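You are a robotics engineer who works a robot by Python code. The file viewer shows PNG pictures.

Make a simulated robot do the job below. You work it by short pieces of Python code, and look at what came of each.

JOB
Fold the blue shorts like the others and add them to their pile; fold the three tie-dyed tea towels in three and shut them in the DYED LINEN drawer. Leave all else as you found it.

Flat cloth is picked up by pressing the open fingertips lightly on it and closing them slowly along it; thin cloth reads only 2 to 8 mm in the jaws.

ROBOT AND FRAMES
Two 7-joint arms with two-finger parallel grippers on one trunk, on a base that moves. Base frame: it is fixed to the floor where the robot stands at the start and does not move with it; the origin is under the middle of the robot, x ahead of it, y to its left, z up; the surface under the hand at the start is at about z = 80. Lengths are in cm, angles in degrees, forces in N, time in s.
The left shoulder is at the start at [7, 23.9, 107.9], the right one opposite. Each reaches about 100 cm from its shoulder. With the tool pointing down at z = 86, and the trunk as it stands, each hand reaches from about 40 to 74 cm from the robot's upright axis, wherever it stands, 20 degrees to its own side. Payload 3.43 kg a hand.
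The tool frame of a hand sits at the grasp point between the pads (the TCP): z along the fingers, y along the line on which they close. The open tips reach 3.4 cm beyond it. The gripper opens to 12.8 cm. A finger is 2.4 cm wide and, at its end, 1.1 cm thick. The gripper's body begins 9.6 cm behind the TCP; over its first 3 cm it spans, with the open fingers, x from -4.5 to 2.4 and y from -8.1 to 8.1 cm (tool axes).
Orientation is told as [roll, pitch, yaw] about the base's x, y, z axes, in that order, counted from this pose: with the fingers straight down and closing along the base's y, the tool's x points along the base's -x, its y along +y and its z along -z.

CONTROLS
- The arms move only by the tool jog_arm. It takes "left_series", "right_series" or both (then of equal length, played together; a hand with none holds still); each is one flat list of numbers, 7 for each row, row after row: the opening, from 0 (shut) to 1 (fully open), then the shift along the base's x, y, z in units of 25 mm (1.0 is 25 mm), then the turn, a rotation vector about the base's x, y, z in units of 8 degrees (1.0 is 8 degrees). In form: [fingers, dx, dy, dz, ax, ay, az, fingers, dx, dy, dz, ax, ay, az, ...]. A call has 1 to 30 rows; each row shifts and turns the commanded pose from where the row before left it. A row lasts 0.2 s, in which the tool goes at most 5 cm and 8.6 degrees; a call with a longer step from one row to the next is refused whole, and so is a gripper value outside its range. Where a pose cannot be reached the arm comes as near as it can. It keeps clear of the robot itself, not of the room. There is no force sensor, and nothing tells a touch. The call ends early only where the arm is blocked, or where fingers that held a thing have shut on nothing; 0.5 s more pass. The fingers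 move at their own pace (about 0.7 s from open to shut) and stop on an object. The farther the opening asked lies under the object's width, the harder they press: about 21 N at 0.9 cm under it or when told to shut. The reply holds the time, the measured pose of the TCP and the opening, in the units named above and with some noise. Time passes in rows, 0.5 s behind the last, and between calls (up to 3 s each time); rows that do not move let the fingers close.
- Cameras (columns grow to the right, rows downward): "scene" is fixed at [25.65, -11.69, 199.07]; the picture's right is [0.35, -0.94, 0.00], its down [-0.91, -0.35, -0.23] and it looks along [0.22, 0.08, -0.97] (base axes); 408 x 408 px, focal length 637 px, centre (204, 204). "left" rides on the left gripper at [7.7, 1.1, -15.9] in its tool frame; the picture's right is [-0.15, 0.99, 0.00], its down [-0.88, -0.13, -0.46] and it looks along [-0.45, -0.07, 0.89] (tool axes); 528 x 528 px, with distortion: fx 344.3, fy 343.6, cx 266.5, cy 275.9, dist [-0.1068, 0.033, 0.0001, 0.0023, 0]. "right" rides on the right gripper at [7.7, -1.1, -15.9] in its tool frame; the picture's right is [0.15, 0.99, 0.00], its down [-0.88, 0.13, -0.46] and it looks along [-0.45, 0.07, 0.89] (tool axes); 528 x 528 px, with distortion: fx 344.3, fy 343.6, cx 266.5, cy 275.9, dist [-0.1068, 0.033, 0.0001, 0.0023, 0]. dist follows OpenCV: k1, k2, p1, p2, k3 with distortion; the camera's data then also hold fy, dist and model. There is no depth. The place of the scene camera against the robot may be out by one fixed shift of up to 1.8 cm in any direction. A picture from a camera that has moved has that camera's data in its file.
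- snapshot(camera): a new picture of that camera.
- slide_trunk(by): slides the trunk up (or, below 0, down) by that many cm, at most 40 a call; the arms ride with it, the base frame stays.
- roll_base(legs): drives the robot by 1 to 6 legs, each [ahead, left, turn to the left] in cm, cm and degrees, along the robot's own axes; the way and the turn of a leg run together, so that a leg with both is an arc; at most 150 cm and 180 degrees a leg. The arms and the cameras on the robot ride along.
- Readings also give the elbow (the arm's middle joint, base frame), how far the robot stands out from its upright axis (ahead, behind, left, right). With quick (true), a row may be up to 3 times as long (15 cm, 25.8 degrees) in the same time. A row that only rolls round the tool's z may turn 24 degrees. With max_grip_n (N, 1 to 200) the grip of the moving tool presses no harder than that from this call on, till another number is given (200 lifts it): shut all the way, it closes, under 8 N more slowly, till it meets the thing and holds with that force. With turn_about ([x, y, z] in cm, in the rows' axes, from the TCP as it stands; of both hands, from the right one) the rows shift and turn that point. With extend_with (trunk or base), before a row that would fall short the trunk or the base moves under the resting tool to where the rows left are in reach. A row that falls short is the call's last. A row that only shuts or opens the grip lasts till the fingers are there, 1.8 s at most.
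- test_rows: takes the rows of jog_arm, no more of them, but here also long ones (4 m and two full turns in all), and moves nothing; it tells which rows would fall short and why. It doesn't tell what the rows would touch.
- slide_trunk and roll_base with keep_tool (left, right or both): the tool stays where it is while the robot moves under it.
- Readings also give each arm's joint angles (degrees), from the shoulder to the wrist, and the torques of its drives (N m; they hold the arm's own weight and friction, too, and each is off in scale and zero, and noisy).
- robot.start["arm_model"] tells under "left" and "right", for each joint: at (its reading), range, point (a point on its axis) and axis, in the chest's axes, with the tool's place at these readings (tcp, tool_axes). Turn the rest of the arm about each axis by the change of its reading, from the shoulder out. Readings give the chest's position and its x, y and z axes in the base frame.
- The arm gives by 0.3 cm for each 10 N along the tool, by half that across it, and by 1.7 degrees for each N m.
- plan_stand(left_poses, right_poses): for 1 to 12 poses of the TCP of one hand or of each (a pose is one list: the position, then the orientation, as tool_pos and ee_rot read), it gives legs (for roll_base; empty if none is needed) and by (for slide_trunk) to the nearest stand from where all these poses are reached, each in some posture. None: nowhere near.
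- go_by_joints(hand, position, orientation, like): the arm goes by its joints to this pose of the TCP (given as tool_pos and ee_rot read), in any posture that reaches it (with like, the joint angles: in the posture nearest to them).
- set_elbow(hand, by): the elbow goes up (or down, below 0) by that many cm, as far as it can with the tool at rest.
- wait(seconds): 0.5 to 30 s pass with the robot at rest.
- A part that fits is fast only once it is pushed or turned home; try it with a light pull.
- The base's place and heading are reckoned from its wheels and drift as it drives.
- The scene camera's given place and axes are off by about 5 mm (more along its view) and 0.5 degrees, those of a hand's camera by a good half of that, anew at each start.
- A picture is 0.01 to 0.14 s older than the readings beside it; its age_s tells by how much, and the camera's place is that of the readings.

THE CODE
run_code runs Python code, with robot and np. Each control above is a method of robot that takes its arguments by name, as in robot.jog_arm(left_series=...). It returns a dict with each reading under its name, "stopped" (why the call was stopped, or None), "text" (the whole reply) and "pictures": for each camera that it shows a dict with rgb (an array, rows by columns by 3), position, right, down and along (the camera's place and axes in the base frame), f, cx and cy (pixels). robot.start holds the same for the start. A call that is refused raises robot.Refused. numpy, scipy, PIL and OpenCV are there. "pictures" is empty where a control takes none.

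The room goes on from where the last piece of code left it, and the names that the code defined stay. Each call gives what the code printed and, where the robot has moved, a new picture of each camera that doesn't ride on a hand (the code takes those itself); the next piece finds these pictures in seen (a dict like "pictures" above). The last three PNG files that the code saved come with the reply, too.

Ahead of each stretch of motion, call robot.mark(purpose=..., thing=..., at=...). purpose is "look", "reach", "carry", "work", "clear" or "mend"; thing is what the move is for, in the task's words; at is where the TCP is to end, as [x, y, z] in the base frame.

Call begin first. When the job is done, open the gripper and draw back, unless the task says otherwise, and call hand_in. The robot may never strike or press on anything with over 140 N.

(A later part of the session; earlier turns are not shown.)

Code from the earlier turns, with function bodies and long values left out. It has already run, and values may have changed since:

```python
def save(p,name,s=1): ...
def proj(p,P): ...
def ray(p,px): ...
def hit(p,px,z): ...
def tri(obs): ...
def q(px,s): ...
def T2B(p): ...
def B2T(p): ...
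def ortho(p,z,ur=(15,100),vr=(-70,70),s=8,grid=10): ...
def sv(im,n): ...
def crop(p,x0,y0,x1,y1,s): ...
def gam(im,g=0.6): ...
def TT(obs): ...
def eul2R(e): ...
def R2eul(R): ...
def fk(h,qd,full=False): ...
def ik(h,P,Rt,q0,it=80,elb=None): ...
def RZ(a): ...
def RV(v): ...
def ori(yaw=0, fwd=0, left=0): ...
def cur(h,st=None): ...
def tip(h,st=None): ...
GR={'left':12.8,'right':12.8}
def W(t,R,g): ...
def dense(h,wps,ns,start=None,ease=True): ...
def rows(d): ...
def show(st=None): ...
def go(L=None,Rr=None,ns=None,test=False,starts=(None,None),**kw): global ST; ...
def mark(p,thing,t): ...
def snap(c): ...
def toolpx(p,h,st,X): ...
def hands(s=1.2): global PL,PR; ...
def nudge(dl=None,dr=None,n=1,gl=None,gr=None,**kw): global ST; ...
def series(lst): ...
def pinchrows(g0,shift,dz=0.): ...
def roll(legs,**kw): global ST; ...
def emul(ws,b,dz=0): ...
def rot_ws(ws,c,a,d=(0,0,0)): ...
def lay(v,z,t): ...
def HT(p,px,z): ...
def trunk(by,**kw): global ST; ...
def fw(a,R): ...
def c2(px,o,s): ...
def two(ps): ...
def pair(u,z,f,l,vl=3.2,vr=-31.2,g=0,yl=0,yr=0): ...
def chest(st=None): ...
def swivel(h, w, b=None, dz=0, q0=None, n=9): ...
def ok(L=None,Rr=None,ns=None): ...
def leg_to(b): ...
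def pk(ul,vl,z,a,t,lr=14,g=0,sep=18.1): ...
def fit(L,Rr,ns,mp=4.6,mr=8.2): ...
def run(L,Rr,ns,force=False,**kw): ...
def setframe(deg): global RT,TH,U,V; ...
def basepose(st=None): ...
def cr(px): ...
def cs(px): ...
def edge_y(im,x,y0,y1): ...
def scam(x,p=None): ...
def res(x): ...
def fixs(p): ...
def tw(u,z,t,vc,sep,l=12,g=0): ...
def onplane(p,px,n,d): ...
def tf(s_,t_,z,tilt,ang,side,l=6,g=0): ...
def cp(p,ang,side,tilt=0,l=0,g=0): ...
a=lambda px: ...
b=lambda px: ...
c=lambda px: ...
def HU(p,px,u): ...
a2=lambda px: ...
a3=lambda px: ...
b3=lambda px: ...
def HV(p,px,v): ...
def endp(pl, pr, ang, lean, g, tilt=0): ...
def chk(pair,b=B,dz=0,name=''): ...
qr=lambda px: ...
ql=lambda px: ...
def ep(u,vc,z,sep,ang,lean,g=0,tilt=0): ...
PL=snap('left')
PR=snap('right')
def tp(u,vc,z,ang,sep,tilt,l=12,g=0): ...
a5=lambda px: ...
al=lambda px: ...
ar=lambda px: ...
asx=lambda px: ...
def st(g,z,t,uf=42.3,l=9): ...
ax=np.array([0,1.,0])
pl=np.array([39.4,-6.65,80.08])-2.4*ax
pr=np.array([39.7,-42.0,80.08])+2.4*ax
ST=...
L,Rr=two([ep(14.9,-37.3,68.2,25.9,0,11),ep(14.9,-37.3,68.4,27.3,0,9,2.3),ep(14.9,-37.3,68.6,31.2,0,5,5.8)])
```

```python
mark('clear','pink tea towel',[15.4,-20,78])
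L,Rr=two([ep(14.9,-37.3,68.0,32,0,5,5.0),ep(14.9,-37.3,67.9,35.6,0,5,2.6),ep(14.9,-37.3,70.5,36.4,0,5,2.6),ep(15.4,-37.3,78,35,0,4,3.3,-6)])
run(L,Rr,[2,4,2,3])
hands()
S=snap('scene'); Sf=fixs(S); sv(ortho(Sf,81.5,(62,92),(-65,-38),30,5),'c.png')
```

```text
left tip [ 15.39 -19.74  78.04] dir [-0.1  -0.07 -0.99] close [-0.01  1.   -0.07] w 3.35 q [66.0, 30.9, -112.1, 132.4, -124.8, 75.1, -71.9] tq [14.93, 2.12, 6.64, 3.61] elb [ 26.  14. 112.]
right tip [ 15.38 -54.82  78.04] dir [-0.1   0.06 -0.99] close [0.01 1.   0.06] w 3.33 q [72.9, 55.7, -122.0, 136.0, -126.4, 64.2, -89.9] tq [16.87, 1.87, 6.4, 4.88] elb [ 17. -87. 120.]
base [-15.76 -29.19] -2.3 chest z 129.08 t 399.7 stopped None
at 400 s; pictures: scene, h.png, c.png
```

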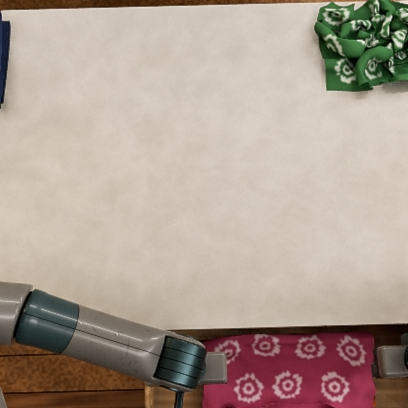

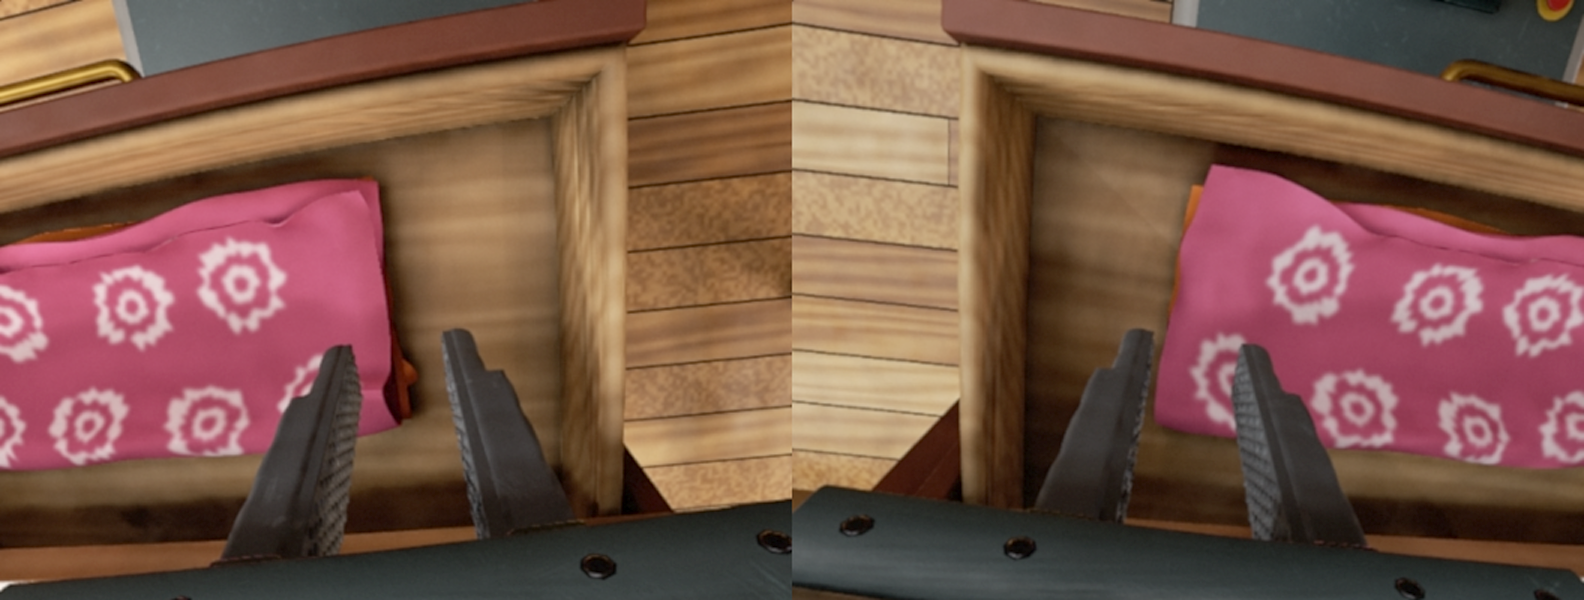

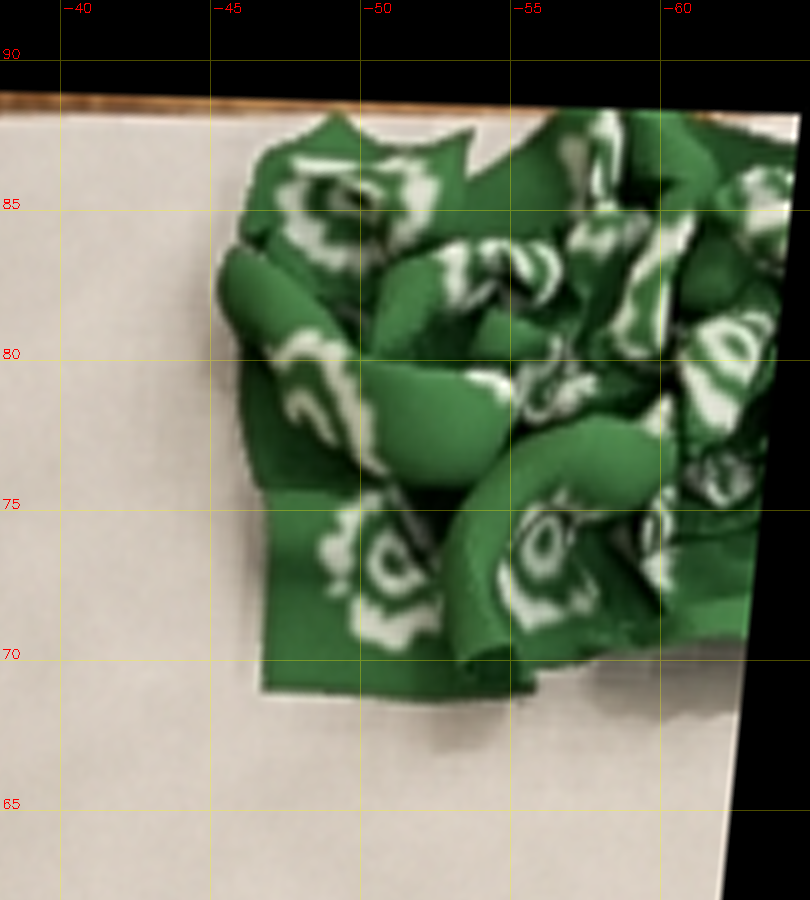

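```python
mark('reach','green tea towel',[71.8,-48.1,80.3])
L=[W([19,-19,85],fw(-8,ori(3,0,-3)),3.6),W([32,-15,95],ori(12,0,-3),4),W([46,-13,101],ori(22,0,-4),4.4)]
Rr=[W([19,-54.5,85],fw(-8,ori(-22,0,3)),3.6),W([42,-52,93],fw(4,ori(-100,0,2)),4),W([70.5,-48,95],fw(15,ori(-180,0,1.5)),4.4)]
if run(L,Rr,[4,9,10]): trunk(-10)
hands()
```

```text
left tip [ 46.03 -13.04 100.92] dir [ 0.01 -0.07 -1.  ] close [-0.37  0.92 -0.07] w 4.25 q [92.3, 36.5, -95.3, 101.1, -87.6, 81.9, -94.0] tq [22.07, 0.54, 10.4, -1.54] elb [ 28.  18. 131.]
right tip [ 70.44 -47.96  94.91] dir [ 0.25  0.03 -0.97] close [ 0.01 -1.   -0.03] w 4.23 q [84.4, 19.1, -92.1, 51.2, -98.8, 70.4, 33.9] tq [35.71, -1.08, 8.04, 0.16] elb [ 33. -64. 125.]
base [-15.76 -29.19] -2.3 chest z 129.36 t 405.8 stopped None
left tip [ 46.04 -12.98  91.07] dir [ 0.01 -0.07 -1.  ] close [-0.37  0.92 -0.07] w 4.25 q [92.6, 36.5, -95.4, 100.9, -87.3, 81.9, -94.2] tq [20.98, 0.84, 10.26, -1.3] elb [ 28.  18. 121.]
right tip [ 70.38 -47.99  84.99] dir [ 0.25  0.03 -0.97] close [ 0.01 -1.   -0.03] w 4.23 q [84.9, 19.1, -92.9, 51.2, -98.0, 70.1, 33.9] tq [35.8, -2.67, 8.62, -0.1] elb [ 33. -64. 115.]
base [-15.75 -29.19] -2.3 chest z 119.29 t 407.5 stopped None
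at 408 s; pictures: scene, h.png
```

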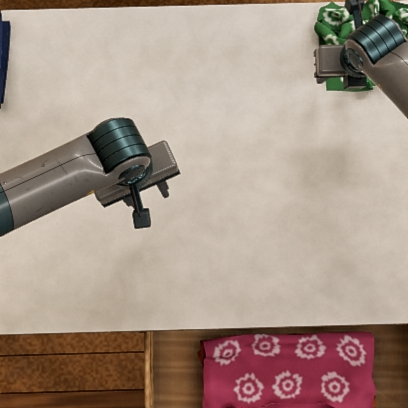

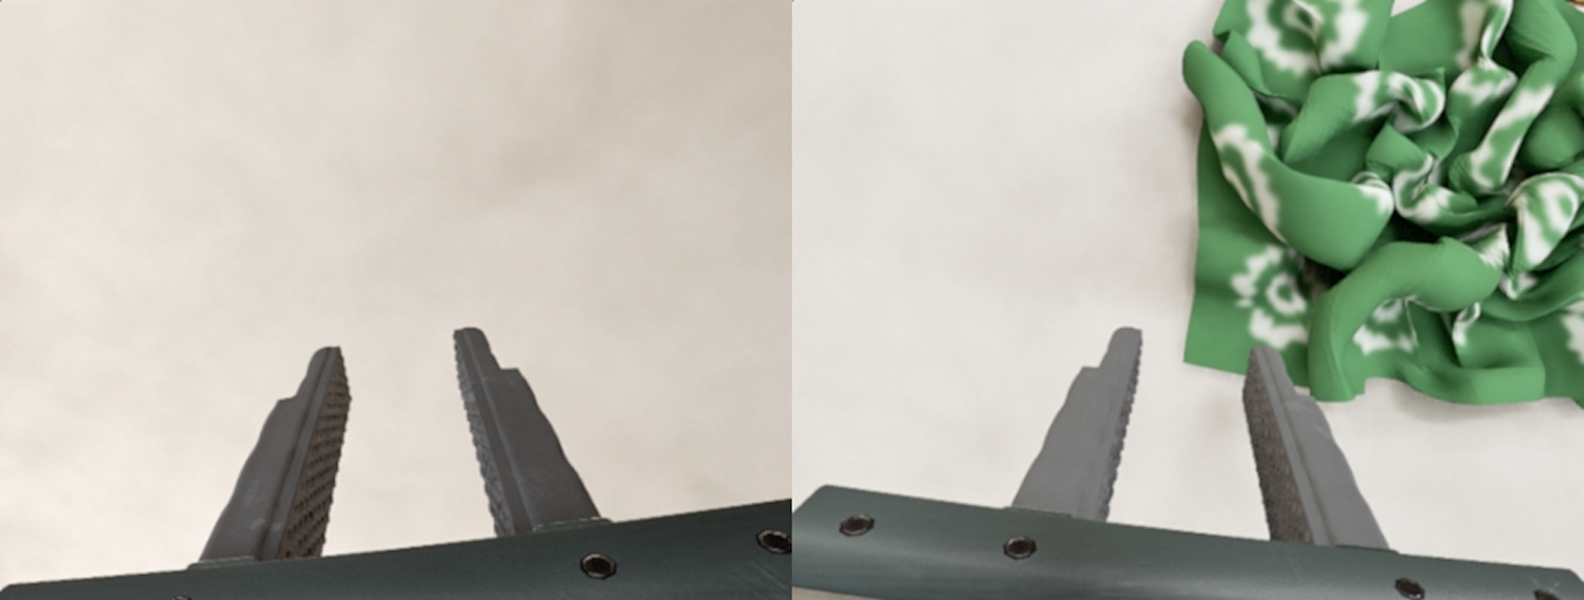

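```python
print([HT(PR,qr(p),80.35) for p in[(1184,361),(1192,300),(1197,240),(1305,386)]], HT(PR,qr((1310,330)),82))
print(TT([(PR,qr((1184,361))),(Sf,proj(Sf,T2B(np.array([69.0,-46.75,81.5])))[0])]))
```

```text
[array([ 70.1, -47.6,  80.4]), array([ 73.1, -47.6,  80.4]), array([ 75.9, -47.4,  80.4]), array([ 69.8, -53.8,  80.4])] [ 72.6 -53.1  82. ]
(array([ 70.  , -47.46,  79.02]), array([0.19, 0.19]))
at 408 s; pictures: none, as the robot has not moved
```

```python
Rp=fw(15,ori(-180,0,-1.3)); p=np.array([72.4,-49.05,80.17])
if run(None,[W(p+[-.2,0,1.3],Rp,4.3),W(p,Rp,4.3)],[3,2]):
    ST=robot.jog_arm(right_series=series(pinchrows(4.3,[0,-1.65,0]))); GR.update(right=0); show()
PR=snap('right'); sv(gam(crop(PR,140,100,400,330,4),.7),'a.png')
```

```text
left tip [ 46.03 -13.02  91.  ] dir [ 0.01 -0.07 -1.  ] close [-0.37  0.92 -0.07] w 4.25 q [92.5, 36.4, -95.4, 100.9, -87.4, 81.8, -94.1] tq [21.66, 0.24, 10.17, -2.06] elb [ 28.  18. 121.]
right tip [ 72.51 -49.02  80.37] dir [ 0.27 -0.02 -0.96] close [-0.01 -1.    0.02] w 4.25 q [81.4, 13.5, -93.8, 38.6, -99.4, 66.5, 28.6] tq [31.59, -1.82, 6.28, -0.72] elb [ 34. -60. 113.]
base [-15.75 -29.19] -2.3 chest z 119.3 t 408.9 stopped None
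left tip [ 46.04 -13.01  90.96] dir [ 0.01 -0.07 -1.  ] close [-0.37  0.92 -0.07] w 4.25 q [92.5, 36.4, -95.4, 100.8, -87.4, 81.8, -94.2] tq [22.02, 0.74, 10.13, -1.15] elb [ 28.  18. 121.]
right tip [ 72.58 -50.53  80.41] dir [ 0.27 -0.02 -0.96] close [-0.01 -1.    0.02] w 0.25 q [81.3, 14.8, -93.5, 38.8, -99.0, 66.3, 27.1] tq [30.44, 0.62, 6.12, 0.25] elb [ 33. -61. 113.]
base [-15.75 -29.18] -2.3 chest z 119.29 t 410.8 stopped None
at 411 s; pictures: scene, a.png
```

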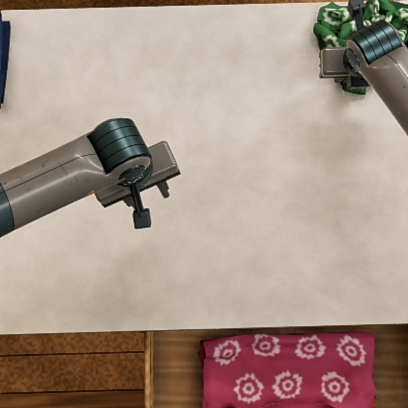

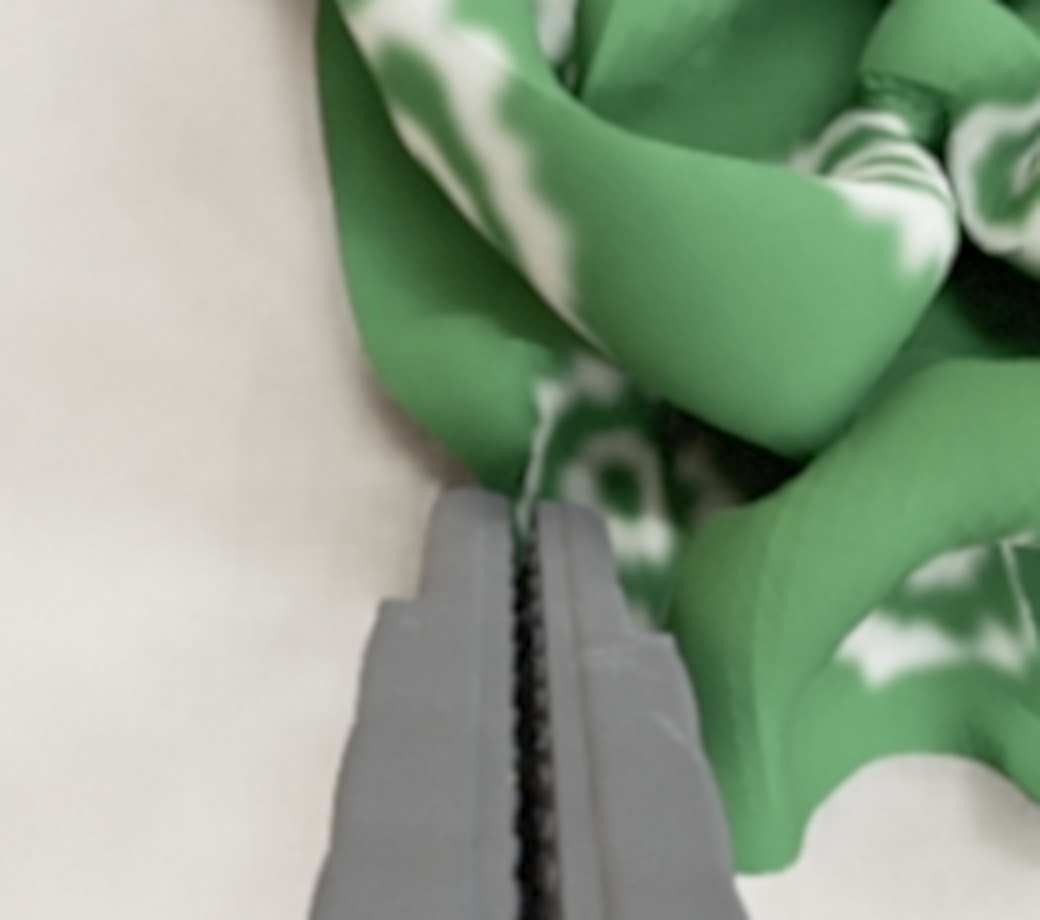

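```python
mark('work','green tea towel',[32,-41,85.5])
Rr=[W([69,-48,84],fw(12,ori(-180,0,0)),0),W([56,-38.5,86.5],fw(0,ori(-182,0,0)),0),W([43,-36.5,86.5],fw(-4,ori(-175,0,0)),0),W([33,-40,85.5],fw(-6,ori(-165,0,0)),0)]
run(None,Rr,[3,6,5,5])
hands()
S=snap('scene'); Sf=fixs(S); sv(ortho(Sf,80.3,(22,90),(-64,-5),14,5),'c.png')
```

```text
left tip [ 46.09 -13.03  90.92] dir [ 0.   -0.07 -1.  ] close [-0.37  0.93 -0.07] w 4.25 q [92.5, 36.4, -95.4, 100.7, -87.4, 81.9, -94.3] tq [22.16, 0.05, 10.49, -1.06] elb [ 28.  18. 121.]
right tip [ 32.81 -40.2   85.23] dir [-0.11 -0.   -0.99] close [ 0.26 -0.97 -0.02] w 0.25 q [85.4, 32.5, -95.7, 117.6, -91.5, 85.2, 70.5] tq [25.48, -0.98, 10.68, 1.35] elb [ 30. -73. 116.]
base [-15.75 -29.19] -2.3 chest z 119.25 t 415.3 stopped None
at 415 s; pictures: scene, h.png, c.png
```

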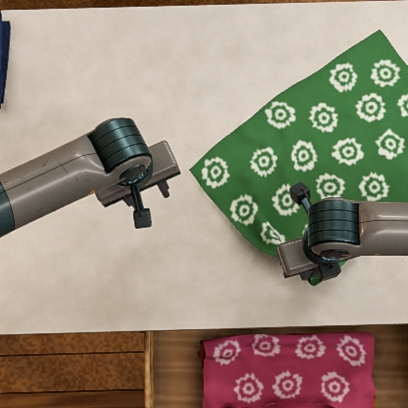

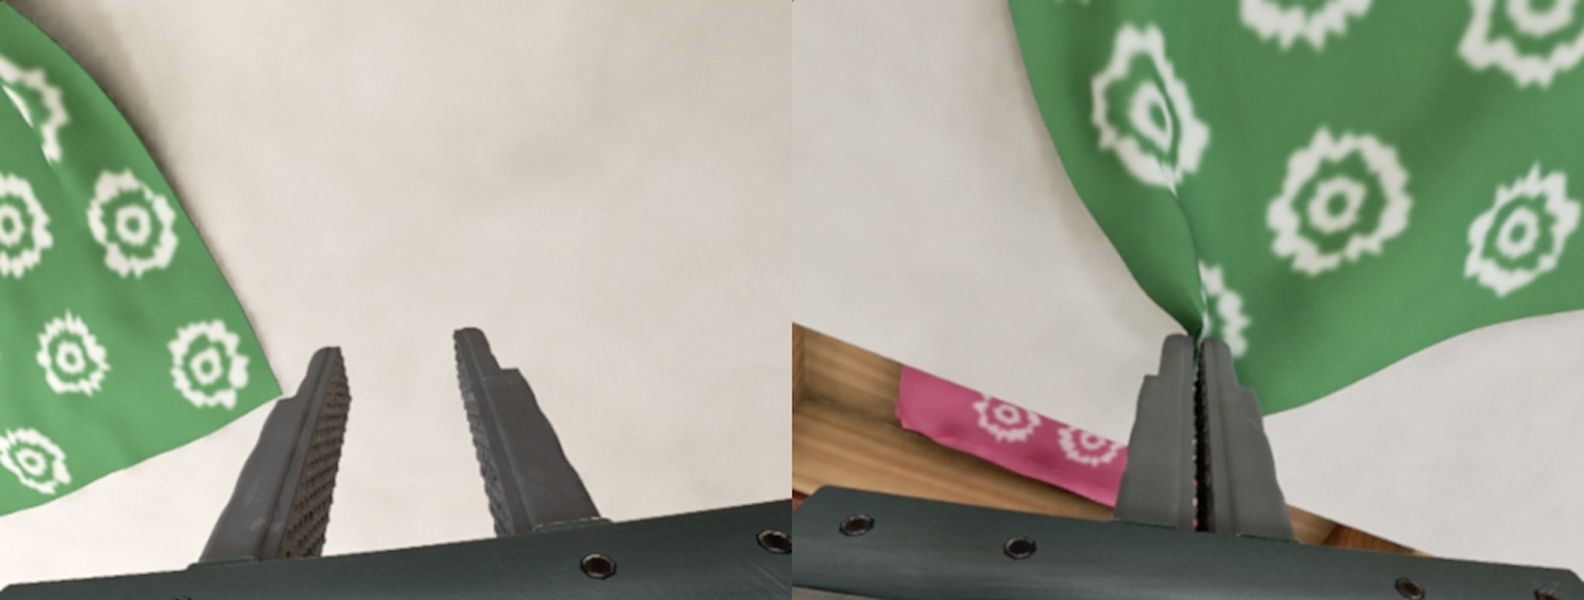

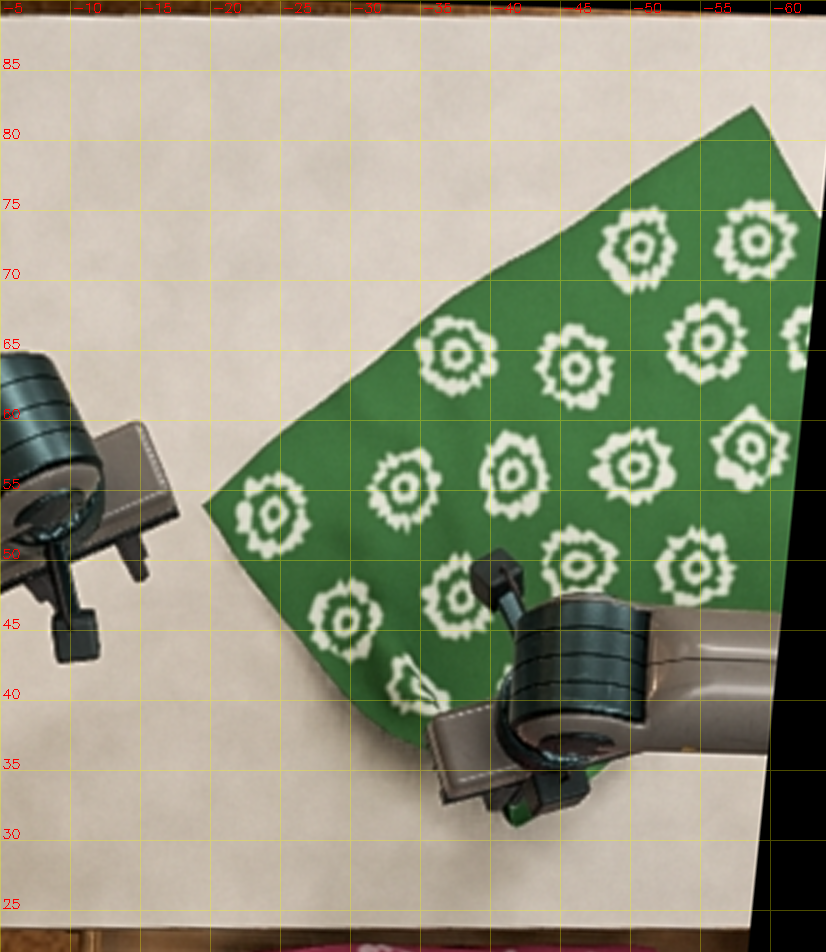

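```python
pts=[HT(PL,ql(p),80.35) for p in[(283,395),(262,350),(240,305),(235,420)]]; print(pts)
c0=pts[0]; d=(pts[2]-pts[0]); d[2]=0; d/=np.linalg.norm(d); nin=np.array([-d[1],d[0],0]); nin=nin if nin[0]>0 else -nin
psi=np.degrees(np.arctan2(-d[1],-d[0])); print(d,nin,psi)
```

```text
[array([ 54. , -19.7,  80.4]), array([ 51.3, -21.5,  80.4]), array([ 48.7, -23.2,  80.4]), array([ 56.8, -22.7,  80.4])]
[-0.83446461 -0.55106153  0.        ] [ 0.55106153 -0.83446461  0.        ] 33.439869205782244
at 415 s; pictures: none, as the robot has not moved
```

```python
Rp=RZ(psi)@ori(0,0,-1.4); p=c0+2.3*d+1.3*nin; p[2]=79.88
mark('reach','green tea towel',p)
if run([W(p+[-1,1,4.5],Rp,4.0),W(p+[0,0,1.2],Rp,4.0),W(p,Rp,4.0)],None,[4,2,2]):
    ST=robot.jog_arm(left_series=series(pinchrows(4.0,1.55*nin))); GR.update(left=0); show()
hands()
```

```text
left tip [ 52.77 -22.1   80.12] dir [ 0.01 -0.02 -1.  ] close [-0.55  0.84 -0.03] w 3.92 q [83.8, 18.7, -98.5, 78.3, -93.8, 76.9, -86.5] tq [22.59, 1.39, 8.28, -0.79] elb [ 33.   5. 114.]
right tip [ 32.8  -40.24  85.25] dir [-0.1  -0.   -0.99] close [ 0.26 -0.97 -0.02] w 0.25 q [85.4, 32.5, -95.7, 117.7, -91.5, 85.2, 70.6] tq [25.81, -0.48, 10.18, 1.42] elb [ 30. -73. 116.]
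base [-15.76 -29.19] -2.3 chest z 119.26 t 417.2 stopped None
left tip [ 53.68 -23.29  80.15] dir [ 0.01 -0.02 -1.  ] close [-0.55  0.83 -0.03] w 0.25 q [83.7, 16.5, -98.3, 75.0, -93.5, 77.1, -87.4] tq [21.76, -0.25, 7.45, -1.33] elb [ 33.   4. 114.]
right tip [ 32.78 -40.23  85.25] dir [-0.1  -0.   -0.99] close [ 0.26 -0.97 -0.02] w 0.25 q [85.4, 32.5, -95.7, 117.6, -91.5, 85.1, 70.5] tq [26.18, -1.39, 9.96, 0.73] elb [ 30. -73. 116.]
base [-15.75 -29.18] -2.3 chest z 119.26 t 418.9 stopped None
at 419 s; pictures: scene, h.png
```

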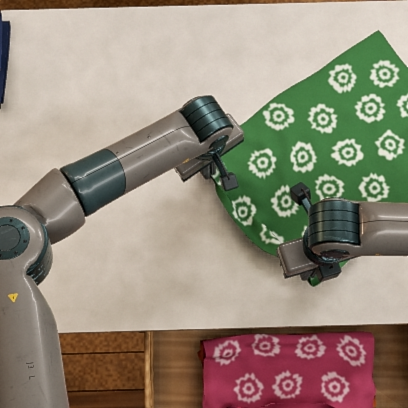

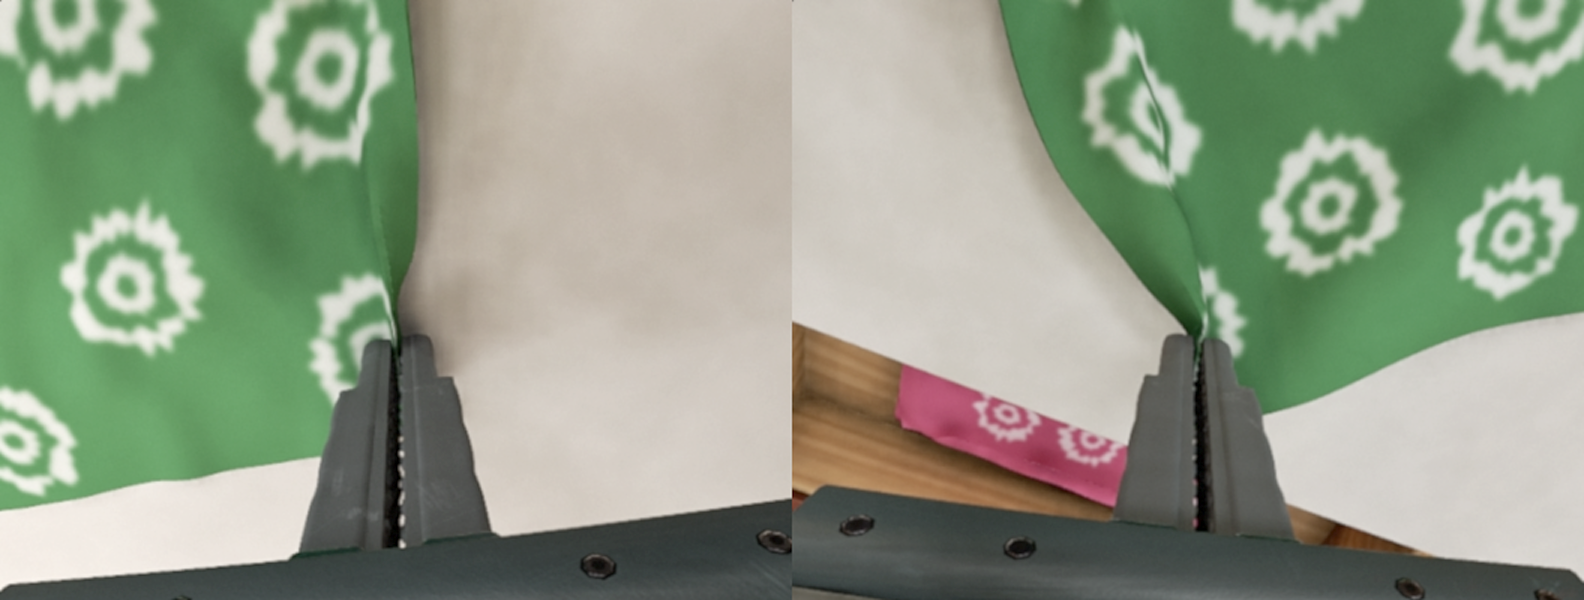

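```python
mark('work','green tea towel',[80,-10,131])
vc=-24.5
L,Rr=two([tp(45,-30,91,-43,27.6,2,7),tp(52,-27,108,-20,28,16,10),tp(64,-25,124,-4,28.2,42,12),tp(74,vc,130.5,0,28.3,60,12),tp(80,vc,131,0,28.3,68,12)])
run(L,Rr,[4,6,6,4,4])
hands()
```

```text
left tip [ 79.96 -10.46 130.73] dir [ 0.9  -0.21 -0.37] close [-0.38 -0.   -0.92] w 0.25 q [105.6, 30.0, -83.0, 68.7, -117.4, 48.2, -49.2] tq [25.63, -1.44, 9.39, -2.09] elb [ 29.  13. 130.]
right tip [ 80.13 -38.57 130.88] dir [ 0.91  0.21 -0.37] close [0.37 0.01 0.93] w 0.25 q [106.4, 21.7, -84.4, 67.2, -123.8, 51.1, -40.4] tq [34.12, -2.03, 10.53, -0.17] elb [ 31. -66. 131.]
base [-15.76 -29.19] -2.3 chest z 119.22 t 425.2 stopped None
at 426 s; pictures: scene, h.png
```

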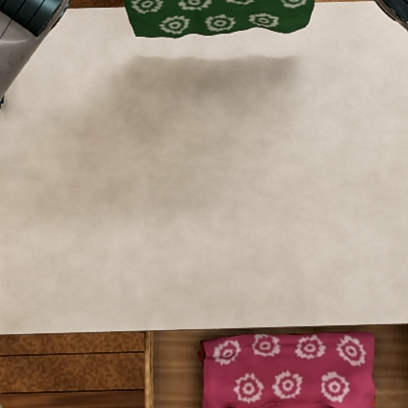

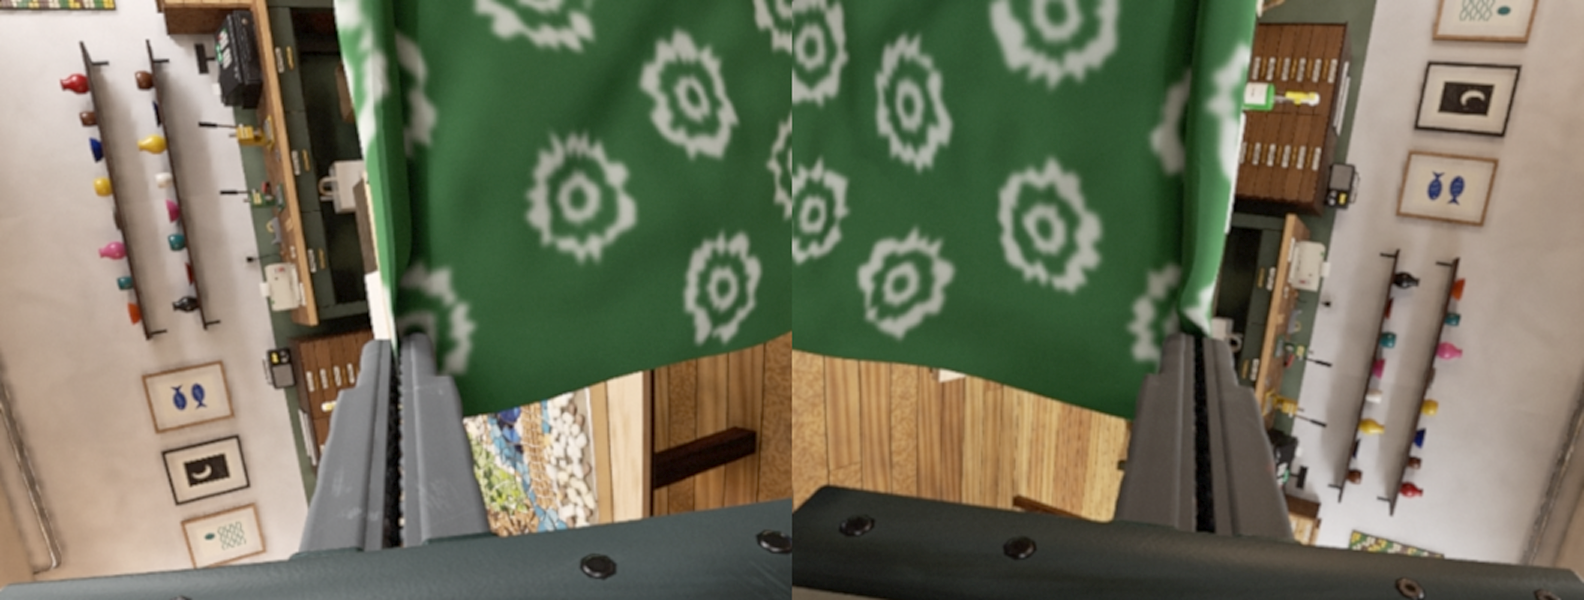

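```python
mark('work','green tea towel',[24,-10,88.6])
ps=[tp(76.5,vc,124,0,28.3,62),tp(63,vc,111,0,28.3,44),tp(48,vc,100,0,28.3,22),tp(35,vc,92.5,0,28.3,3),tp(24,vc,88.6,0,28.3,-11)]
L,Rr=two(ps)
run(L,Rr,[4,6,6,5,6])
hands()
S=snap('scene'); Sf=fixs(S); sv(ortho(Sf,80.3,(20,80),(-52,2),16,5),'c.png')
```

```text
left tip [ 23.99 -10.34  88.6 ] dir [-0.18 -0.2  -0.96] close [-0.98 -0.    0.19] w 0.25 q [88.3, 53.9, -96.5, 133.3, -83.4, 75.4, -11.6] tq [14.6, 1.14, 8.47, 0.09] elb [ 19.  28. 118.]
right tip [ 23.93 -38.68  88.64] dir [-0.19  0.21 -0.96] close [ 0.98 -0.01 -0.19] w 0.23 q [85.4, 40.0, -92.9, 131.8, -86.2, 75.5, 2.3] tq [22.89, -0.49, 8.71, 1.73] elb [ 27. -78. 116.]
base [-15.76 -29.19] -2.3 chest z 119.21 t 431.9 stopped None
at 432 s; pictures: scene, h.png, c.png
```

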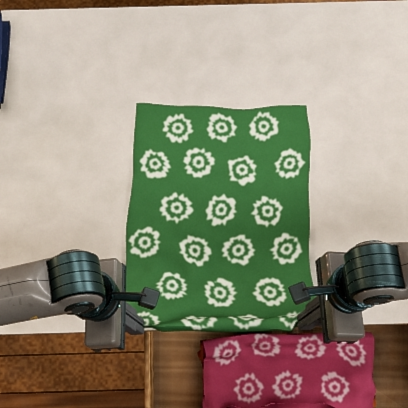

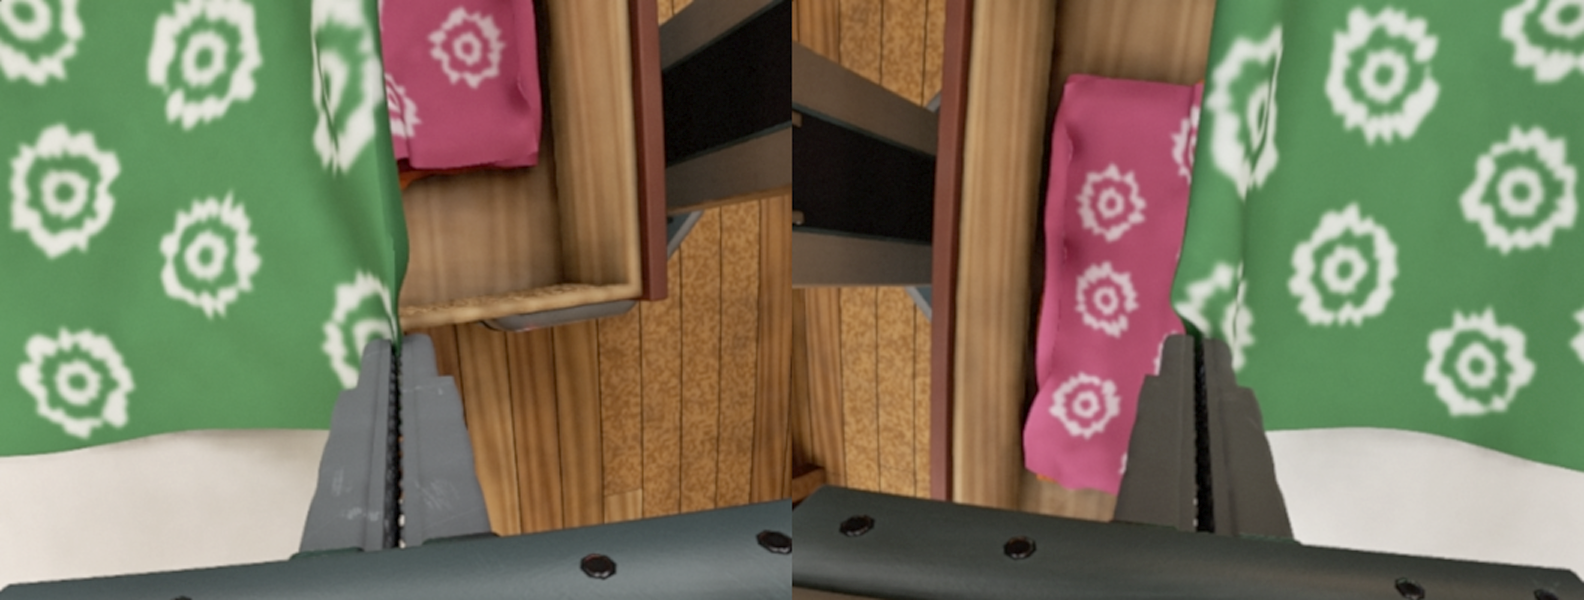

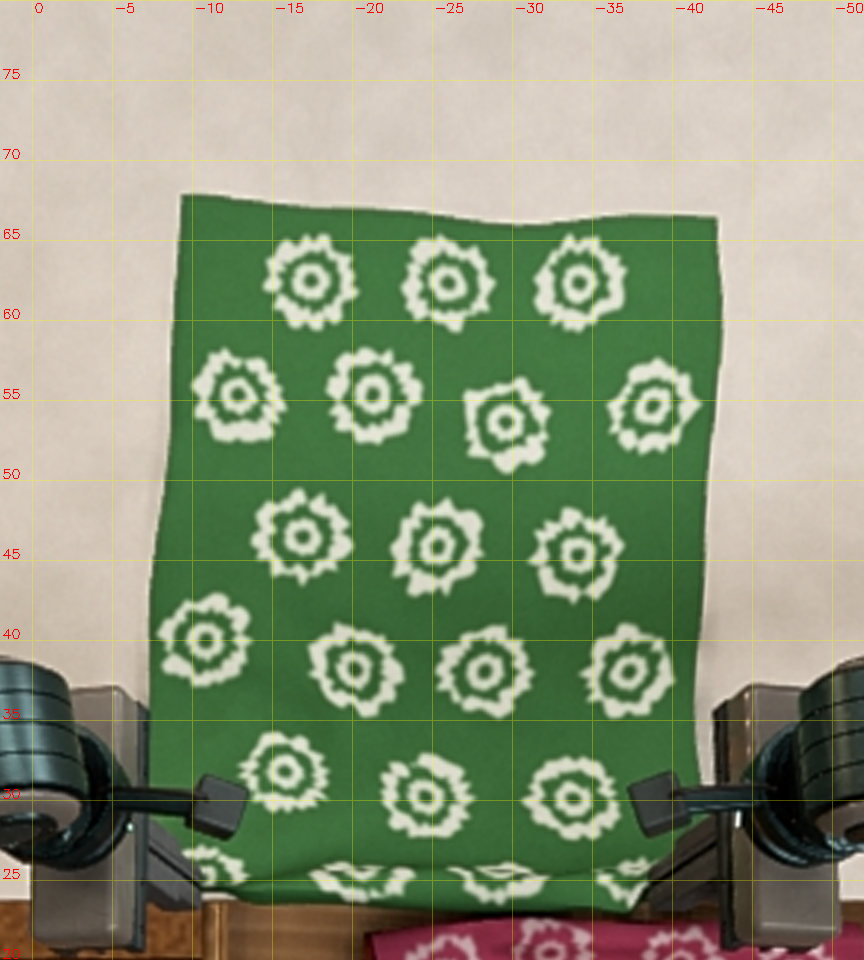

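```python
vc=-24.7
mark('work','green tea towel',[43.3,-10.5,81.7])
ps=[tp(20.5,vc,88.3,2.4,28.4,-16),tp(23.5,vc,90.5,2,28.4,-17),tp(31,vc,91.5,1,28.4,-23),tp(38.5,vc,88,0.5,28.5,-32),tp(42.3,vc,83.8,0.5,28.6,-38),tp(43.4,vc,81.8,0.5,28.6,-40)]
L,Rr=two(ps)
run(L,Rr,[4,3,4,4,3,2])
hands()
S=snap('scene'); Sf=fixs(S); sv(ortho(Sf,80.5,(20,72),(-52,2),18,5),'c.png')
```

```text
left tip [ 43.3  -10.46  81.77] dir [-0.63 -0.21 -0.75] close [-0.77 -0.    0.64] w 0.25 q [79.4, 25.4, -97.3, 58.0, -60.0, 101.3, -53.3] tq [25.24, 1.61, 7.95, -1.65] elb [ 31.  10. 111.]
right tip [ 43.58 -39.02  81.79] dir [-0.63  0.2  -0.75] close [ 0.77  0.01 -0.64] w 0.25 q [77.5, 17.6, -92.7, 55.8, -62.1, 100.9, -47.1] tq [33.92, -0.45, 7.53, 0.91] elb [ 33. -63. 110.]
base [-15.76 -29.19] -2.3 chest z 119.01 t 436.5 stopped None
at 436 s; pictures: scene, h.png, c.png
```

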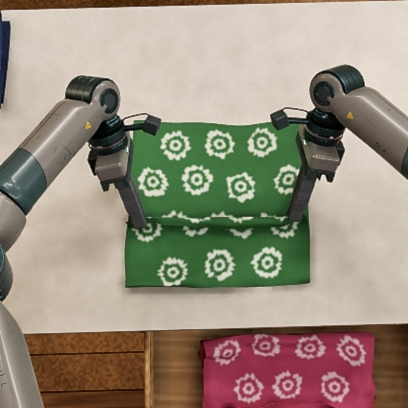

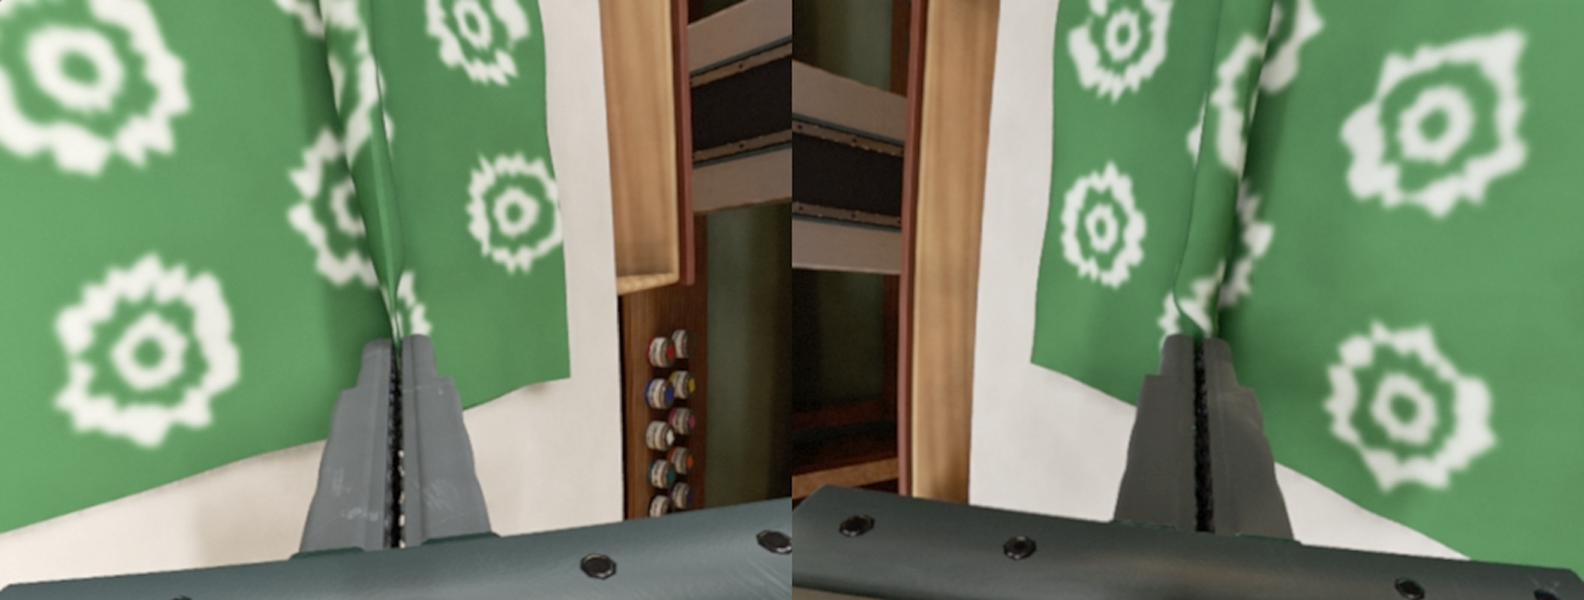

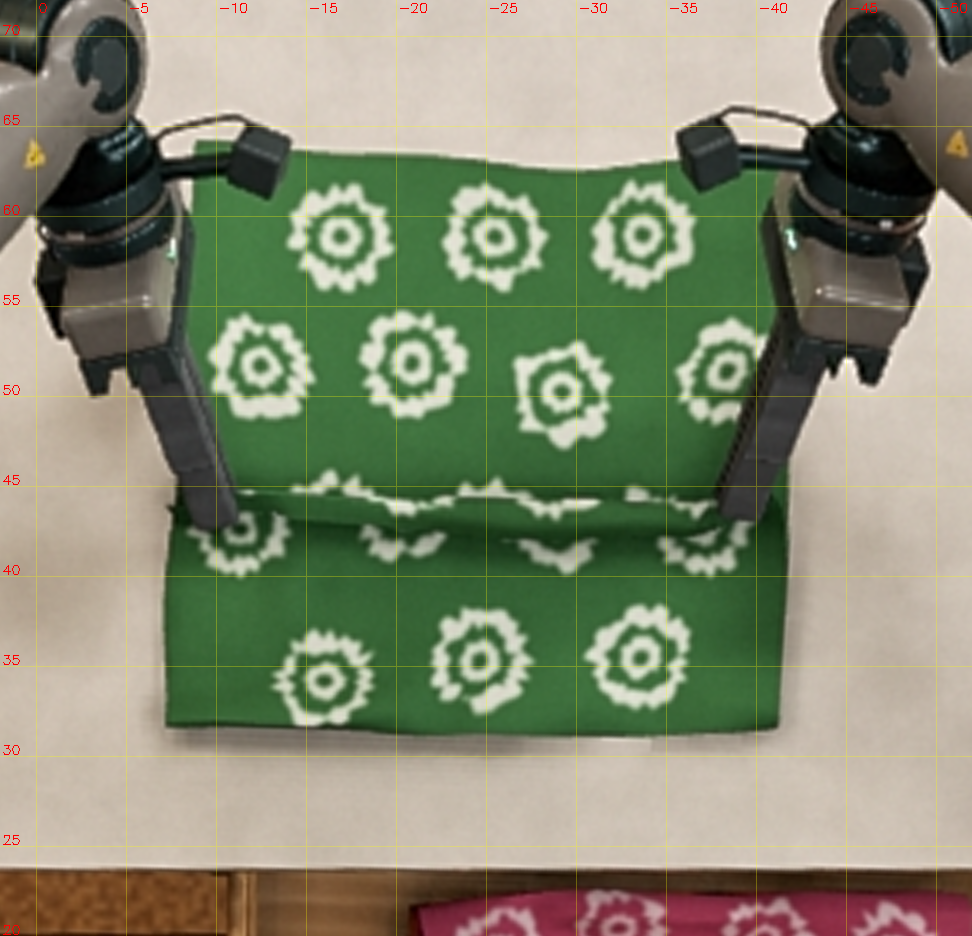

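```python
mark('clear','green tea towel',[47,-10.5,85])
L,Rr=two([tp(43.8,vc,82.3,.5,28.6,-38,12,2.8),tp(46.5,vc,83.2,.5,28.4,-32,11,3),tp(48.5,vc,85.5,.3,28,-22,9,3.2)])
run(L,Rr,[3,3,2])
hands()
S=snap('scene'); Sf=fixs(S); sv(ortho(Sf,80.5,(20,72),(-52,2),18,5),'c.png')
```

```text
left tip [ 48.43 -10.73  85.45] dir [-0.37 -0.16 -0.92] close [-0.93 -0.01  0.37] w 3.15 q [86.0, 28.7, -96.6, 69.2, -69.3, 91.5, -49.0] tq [25.67, 0.76, 9.13, -1.54] elb [ 30.  13. 116.]
right tip [ 48.61 -38.71  85.45] dir [-0.38  0.15 -0.91] close [ 0.93  0.01 -0.38] w 3.13 q [84.1, 20.3, -92.9, 66.2, -71.2, 92.1, -43.0] tq [33.93, -2.19, 9.66, 0.55] elb [ 33. -65. 115.]
base [-15.76 -29.19] -2.3 chest z 119.01 t 438.6 stopped None
at 439 s; pictures: scene, h.png, c.png
```

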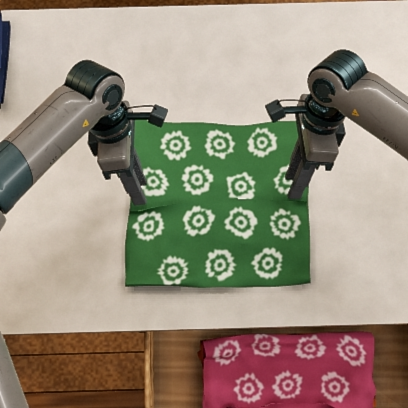

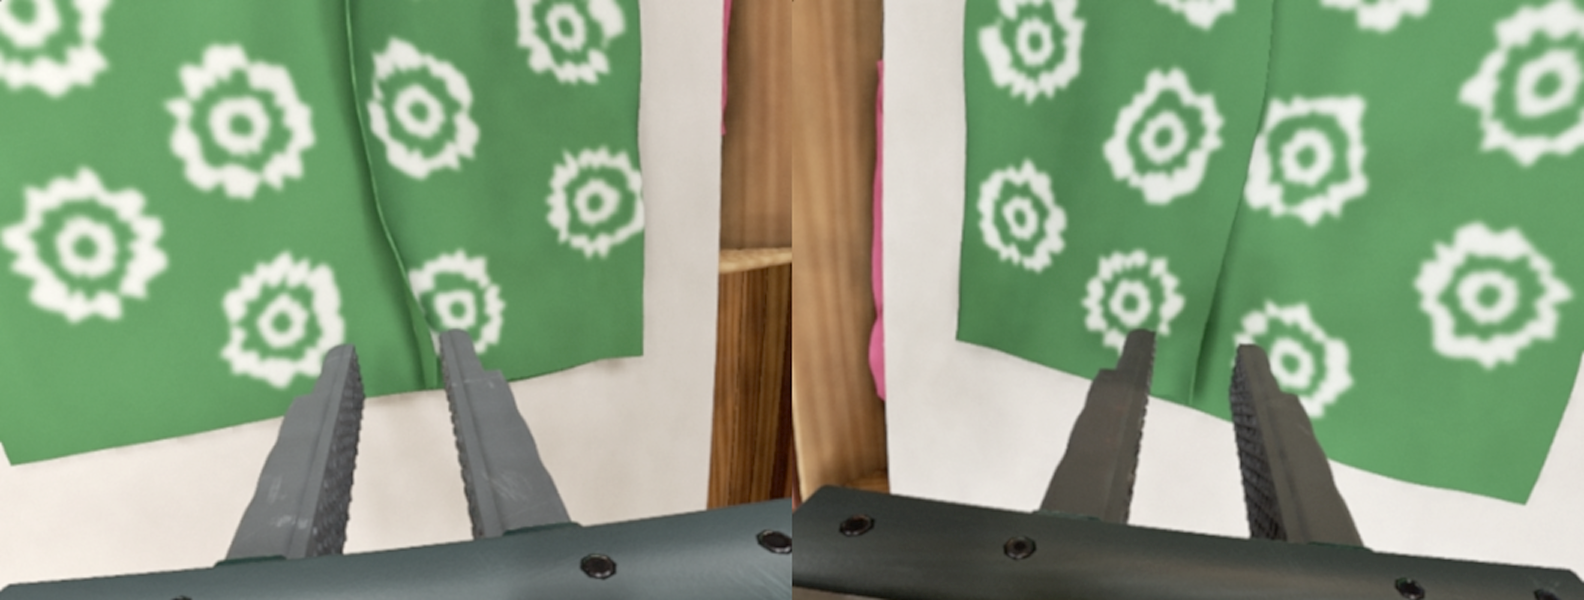

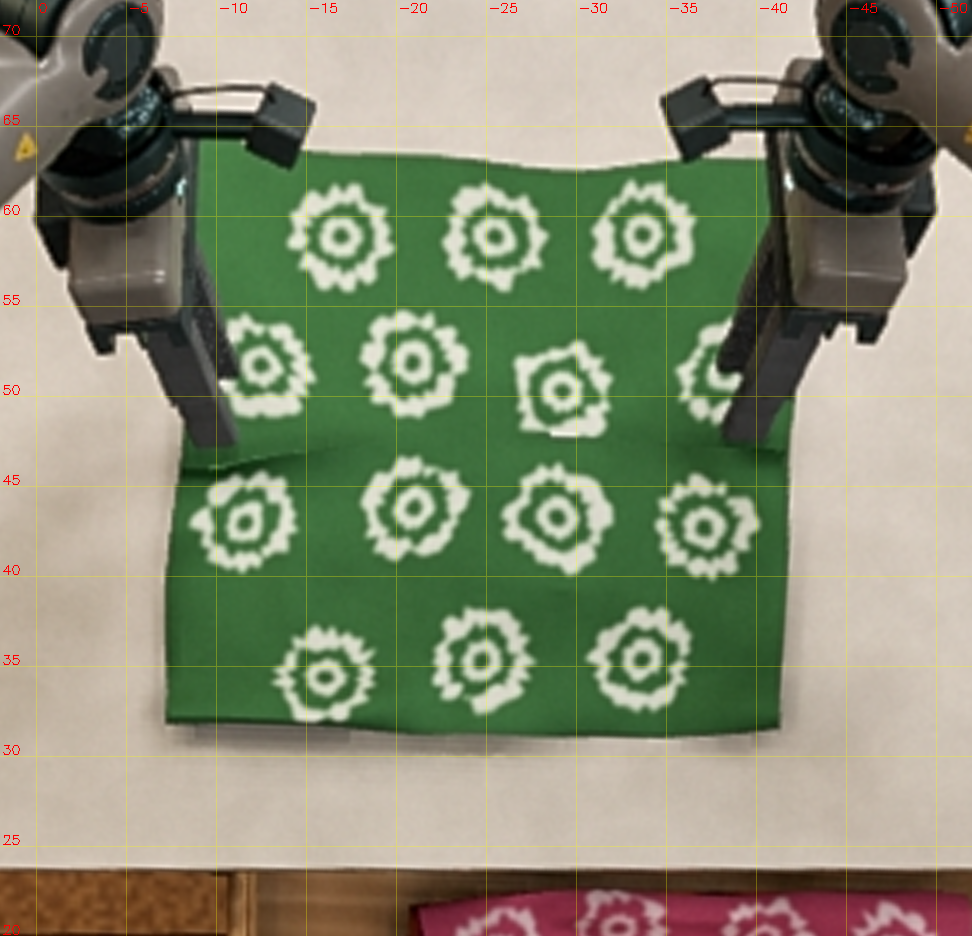

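```python
print([HT(PL,ql(p),80.35) for p in[(14,464),(1,425)]],[HT(PR,qr(p),80.35) for p in[(1525,503),(1550,445),(1578,365)]])
mark('reach','green tea towel',[63.2,-11,80])
L=[cp([55,-11,85.5],0,1,-11,5,3.8),cp([62.6,-11.1,83.3],0,1,-1.5,1.5,4.1)]; Rr=[cp([55,-39.5,85.5],0,-1,-11,5,3.8),cp([62.3,-40.1,83.3],0,-1,-1.5,1.5,4.1)]
run(L,Rr,[3,4])
hands()
```

```text
[array([64.7, -9.2, 80.4]), array([ 64.6, -11. ,  80.4])] [array([ 63.3, -42.3,  80.4]), array([ 63.4, -39.5,  80.4]), array([ 63.3, -35.9,  80.4])]
left tip [ 62.6  -11.07  83.29] dir [-0.03 -0.03 -1.  ] close [-1.   -0.    0.03] w 4.16 q [86.4, 17.6, -99.3, 50.6, -84.0, 80.2, -57.5] tq [27.81, 0.91, 8.01, -1.84] elb [ 33.   5. 116.]
right tip [ 62.25 -40.09  83.3 ] dir [-0.03  0.03 -1.  ] close [ 1.    0.   -0.03] w 4.03 q [85.4, 11.7, -96.7, 49.0, -86.3, 81.5, -52.7] tq [36.23, -0.52, 8.61, 0.01] elb [ 34. -59. 116.]
base [-15.75 -29.19] -2.3 chest z 119.58 t 441.1 stopped None
at 441 s; pictures: scene, h.png
```

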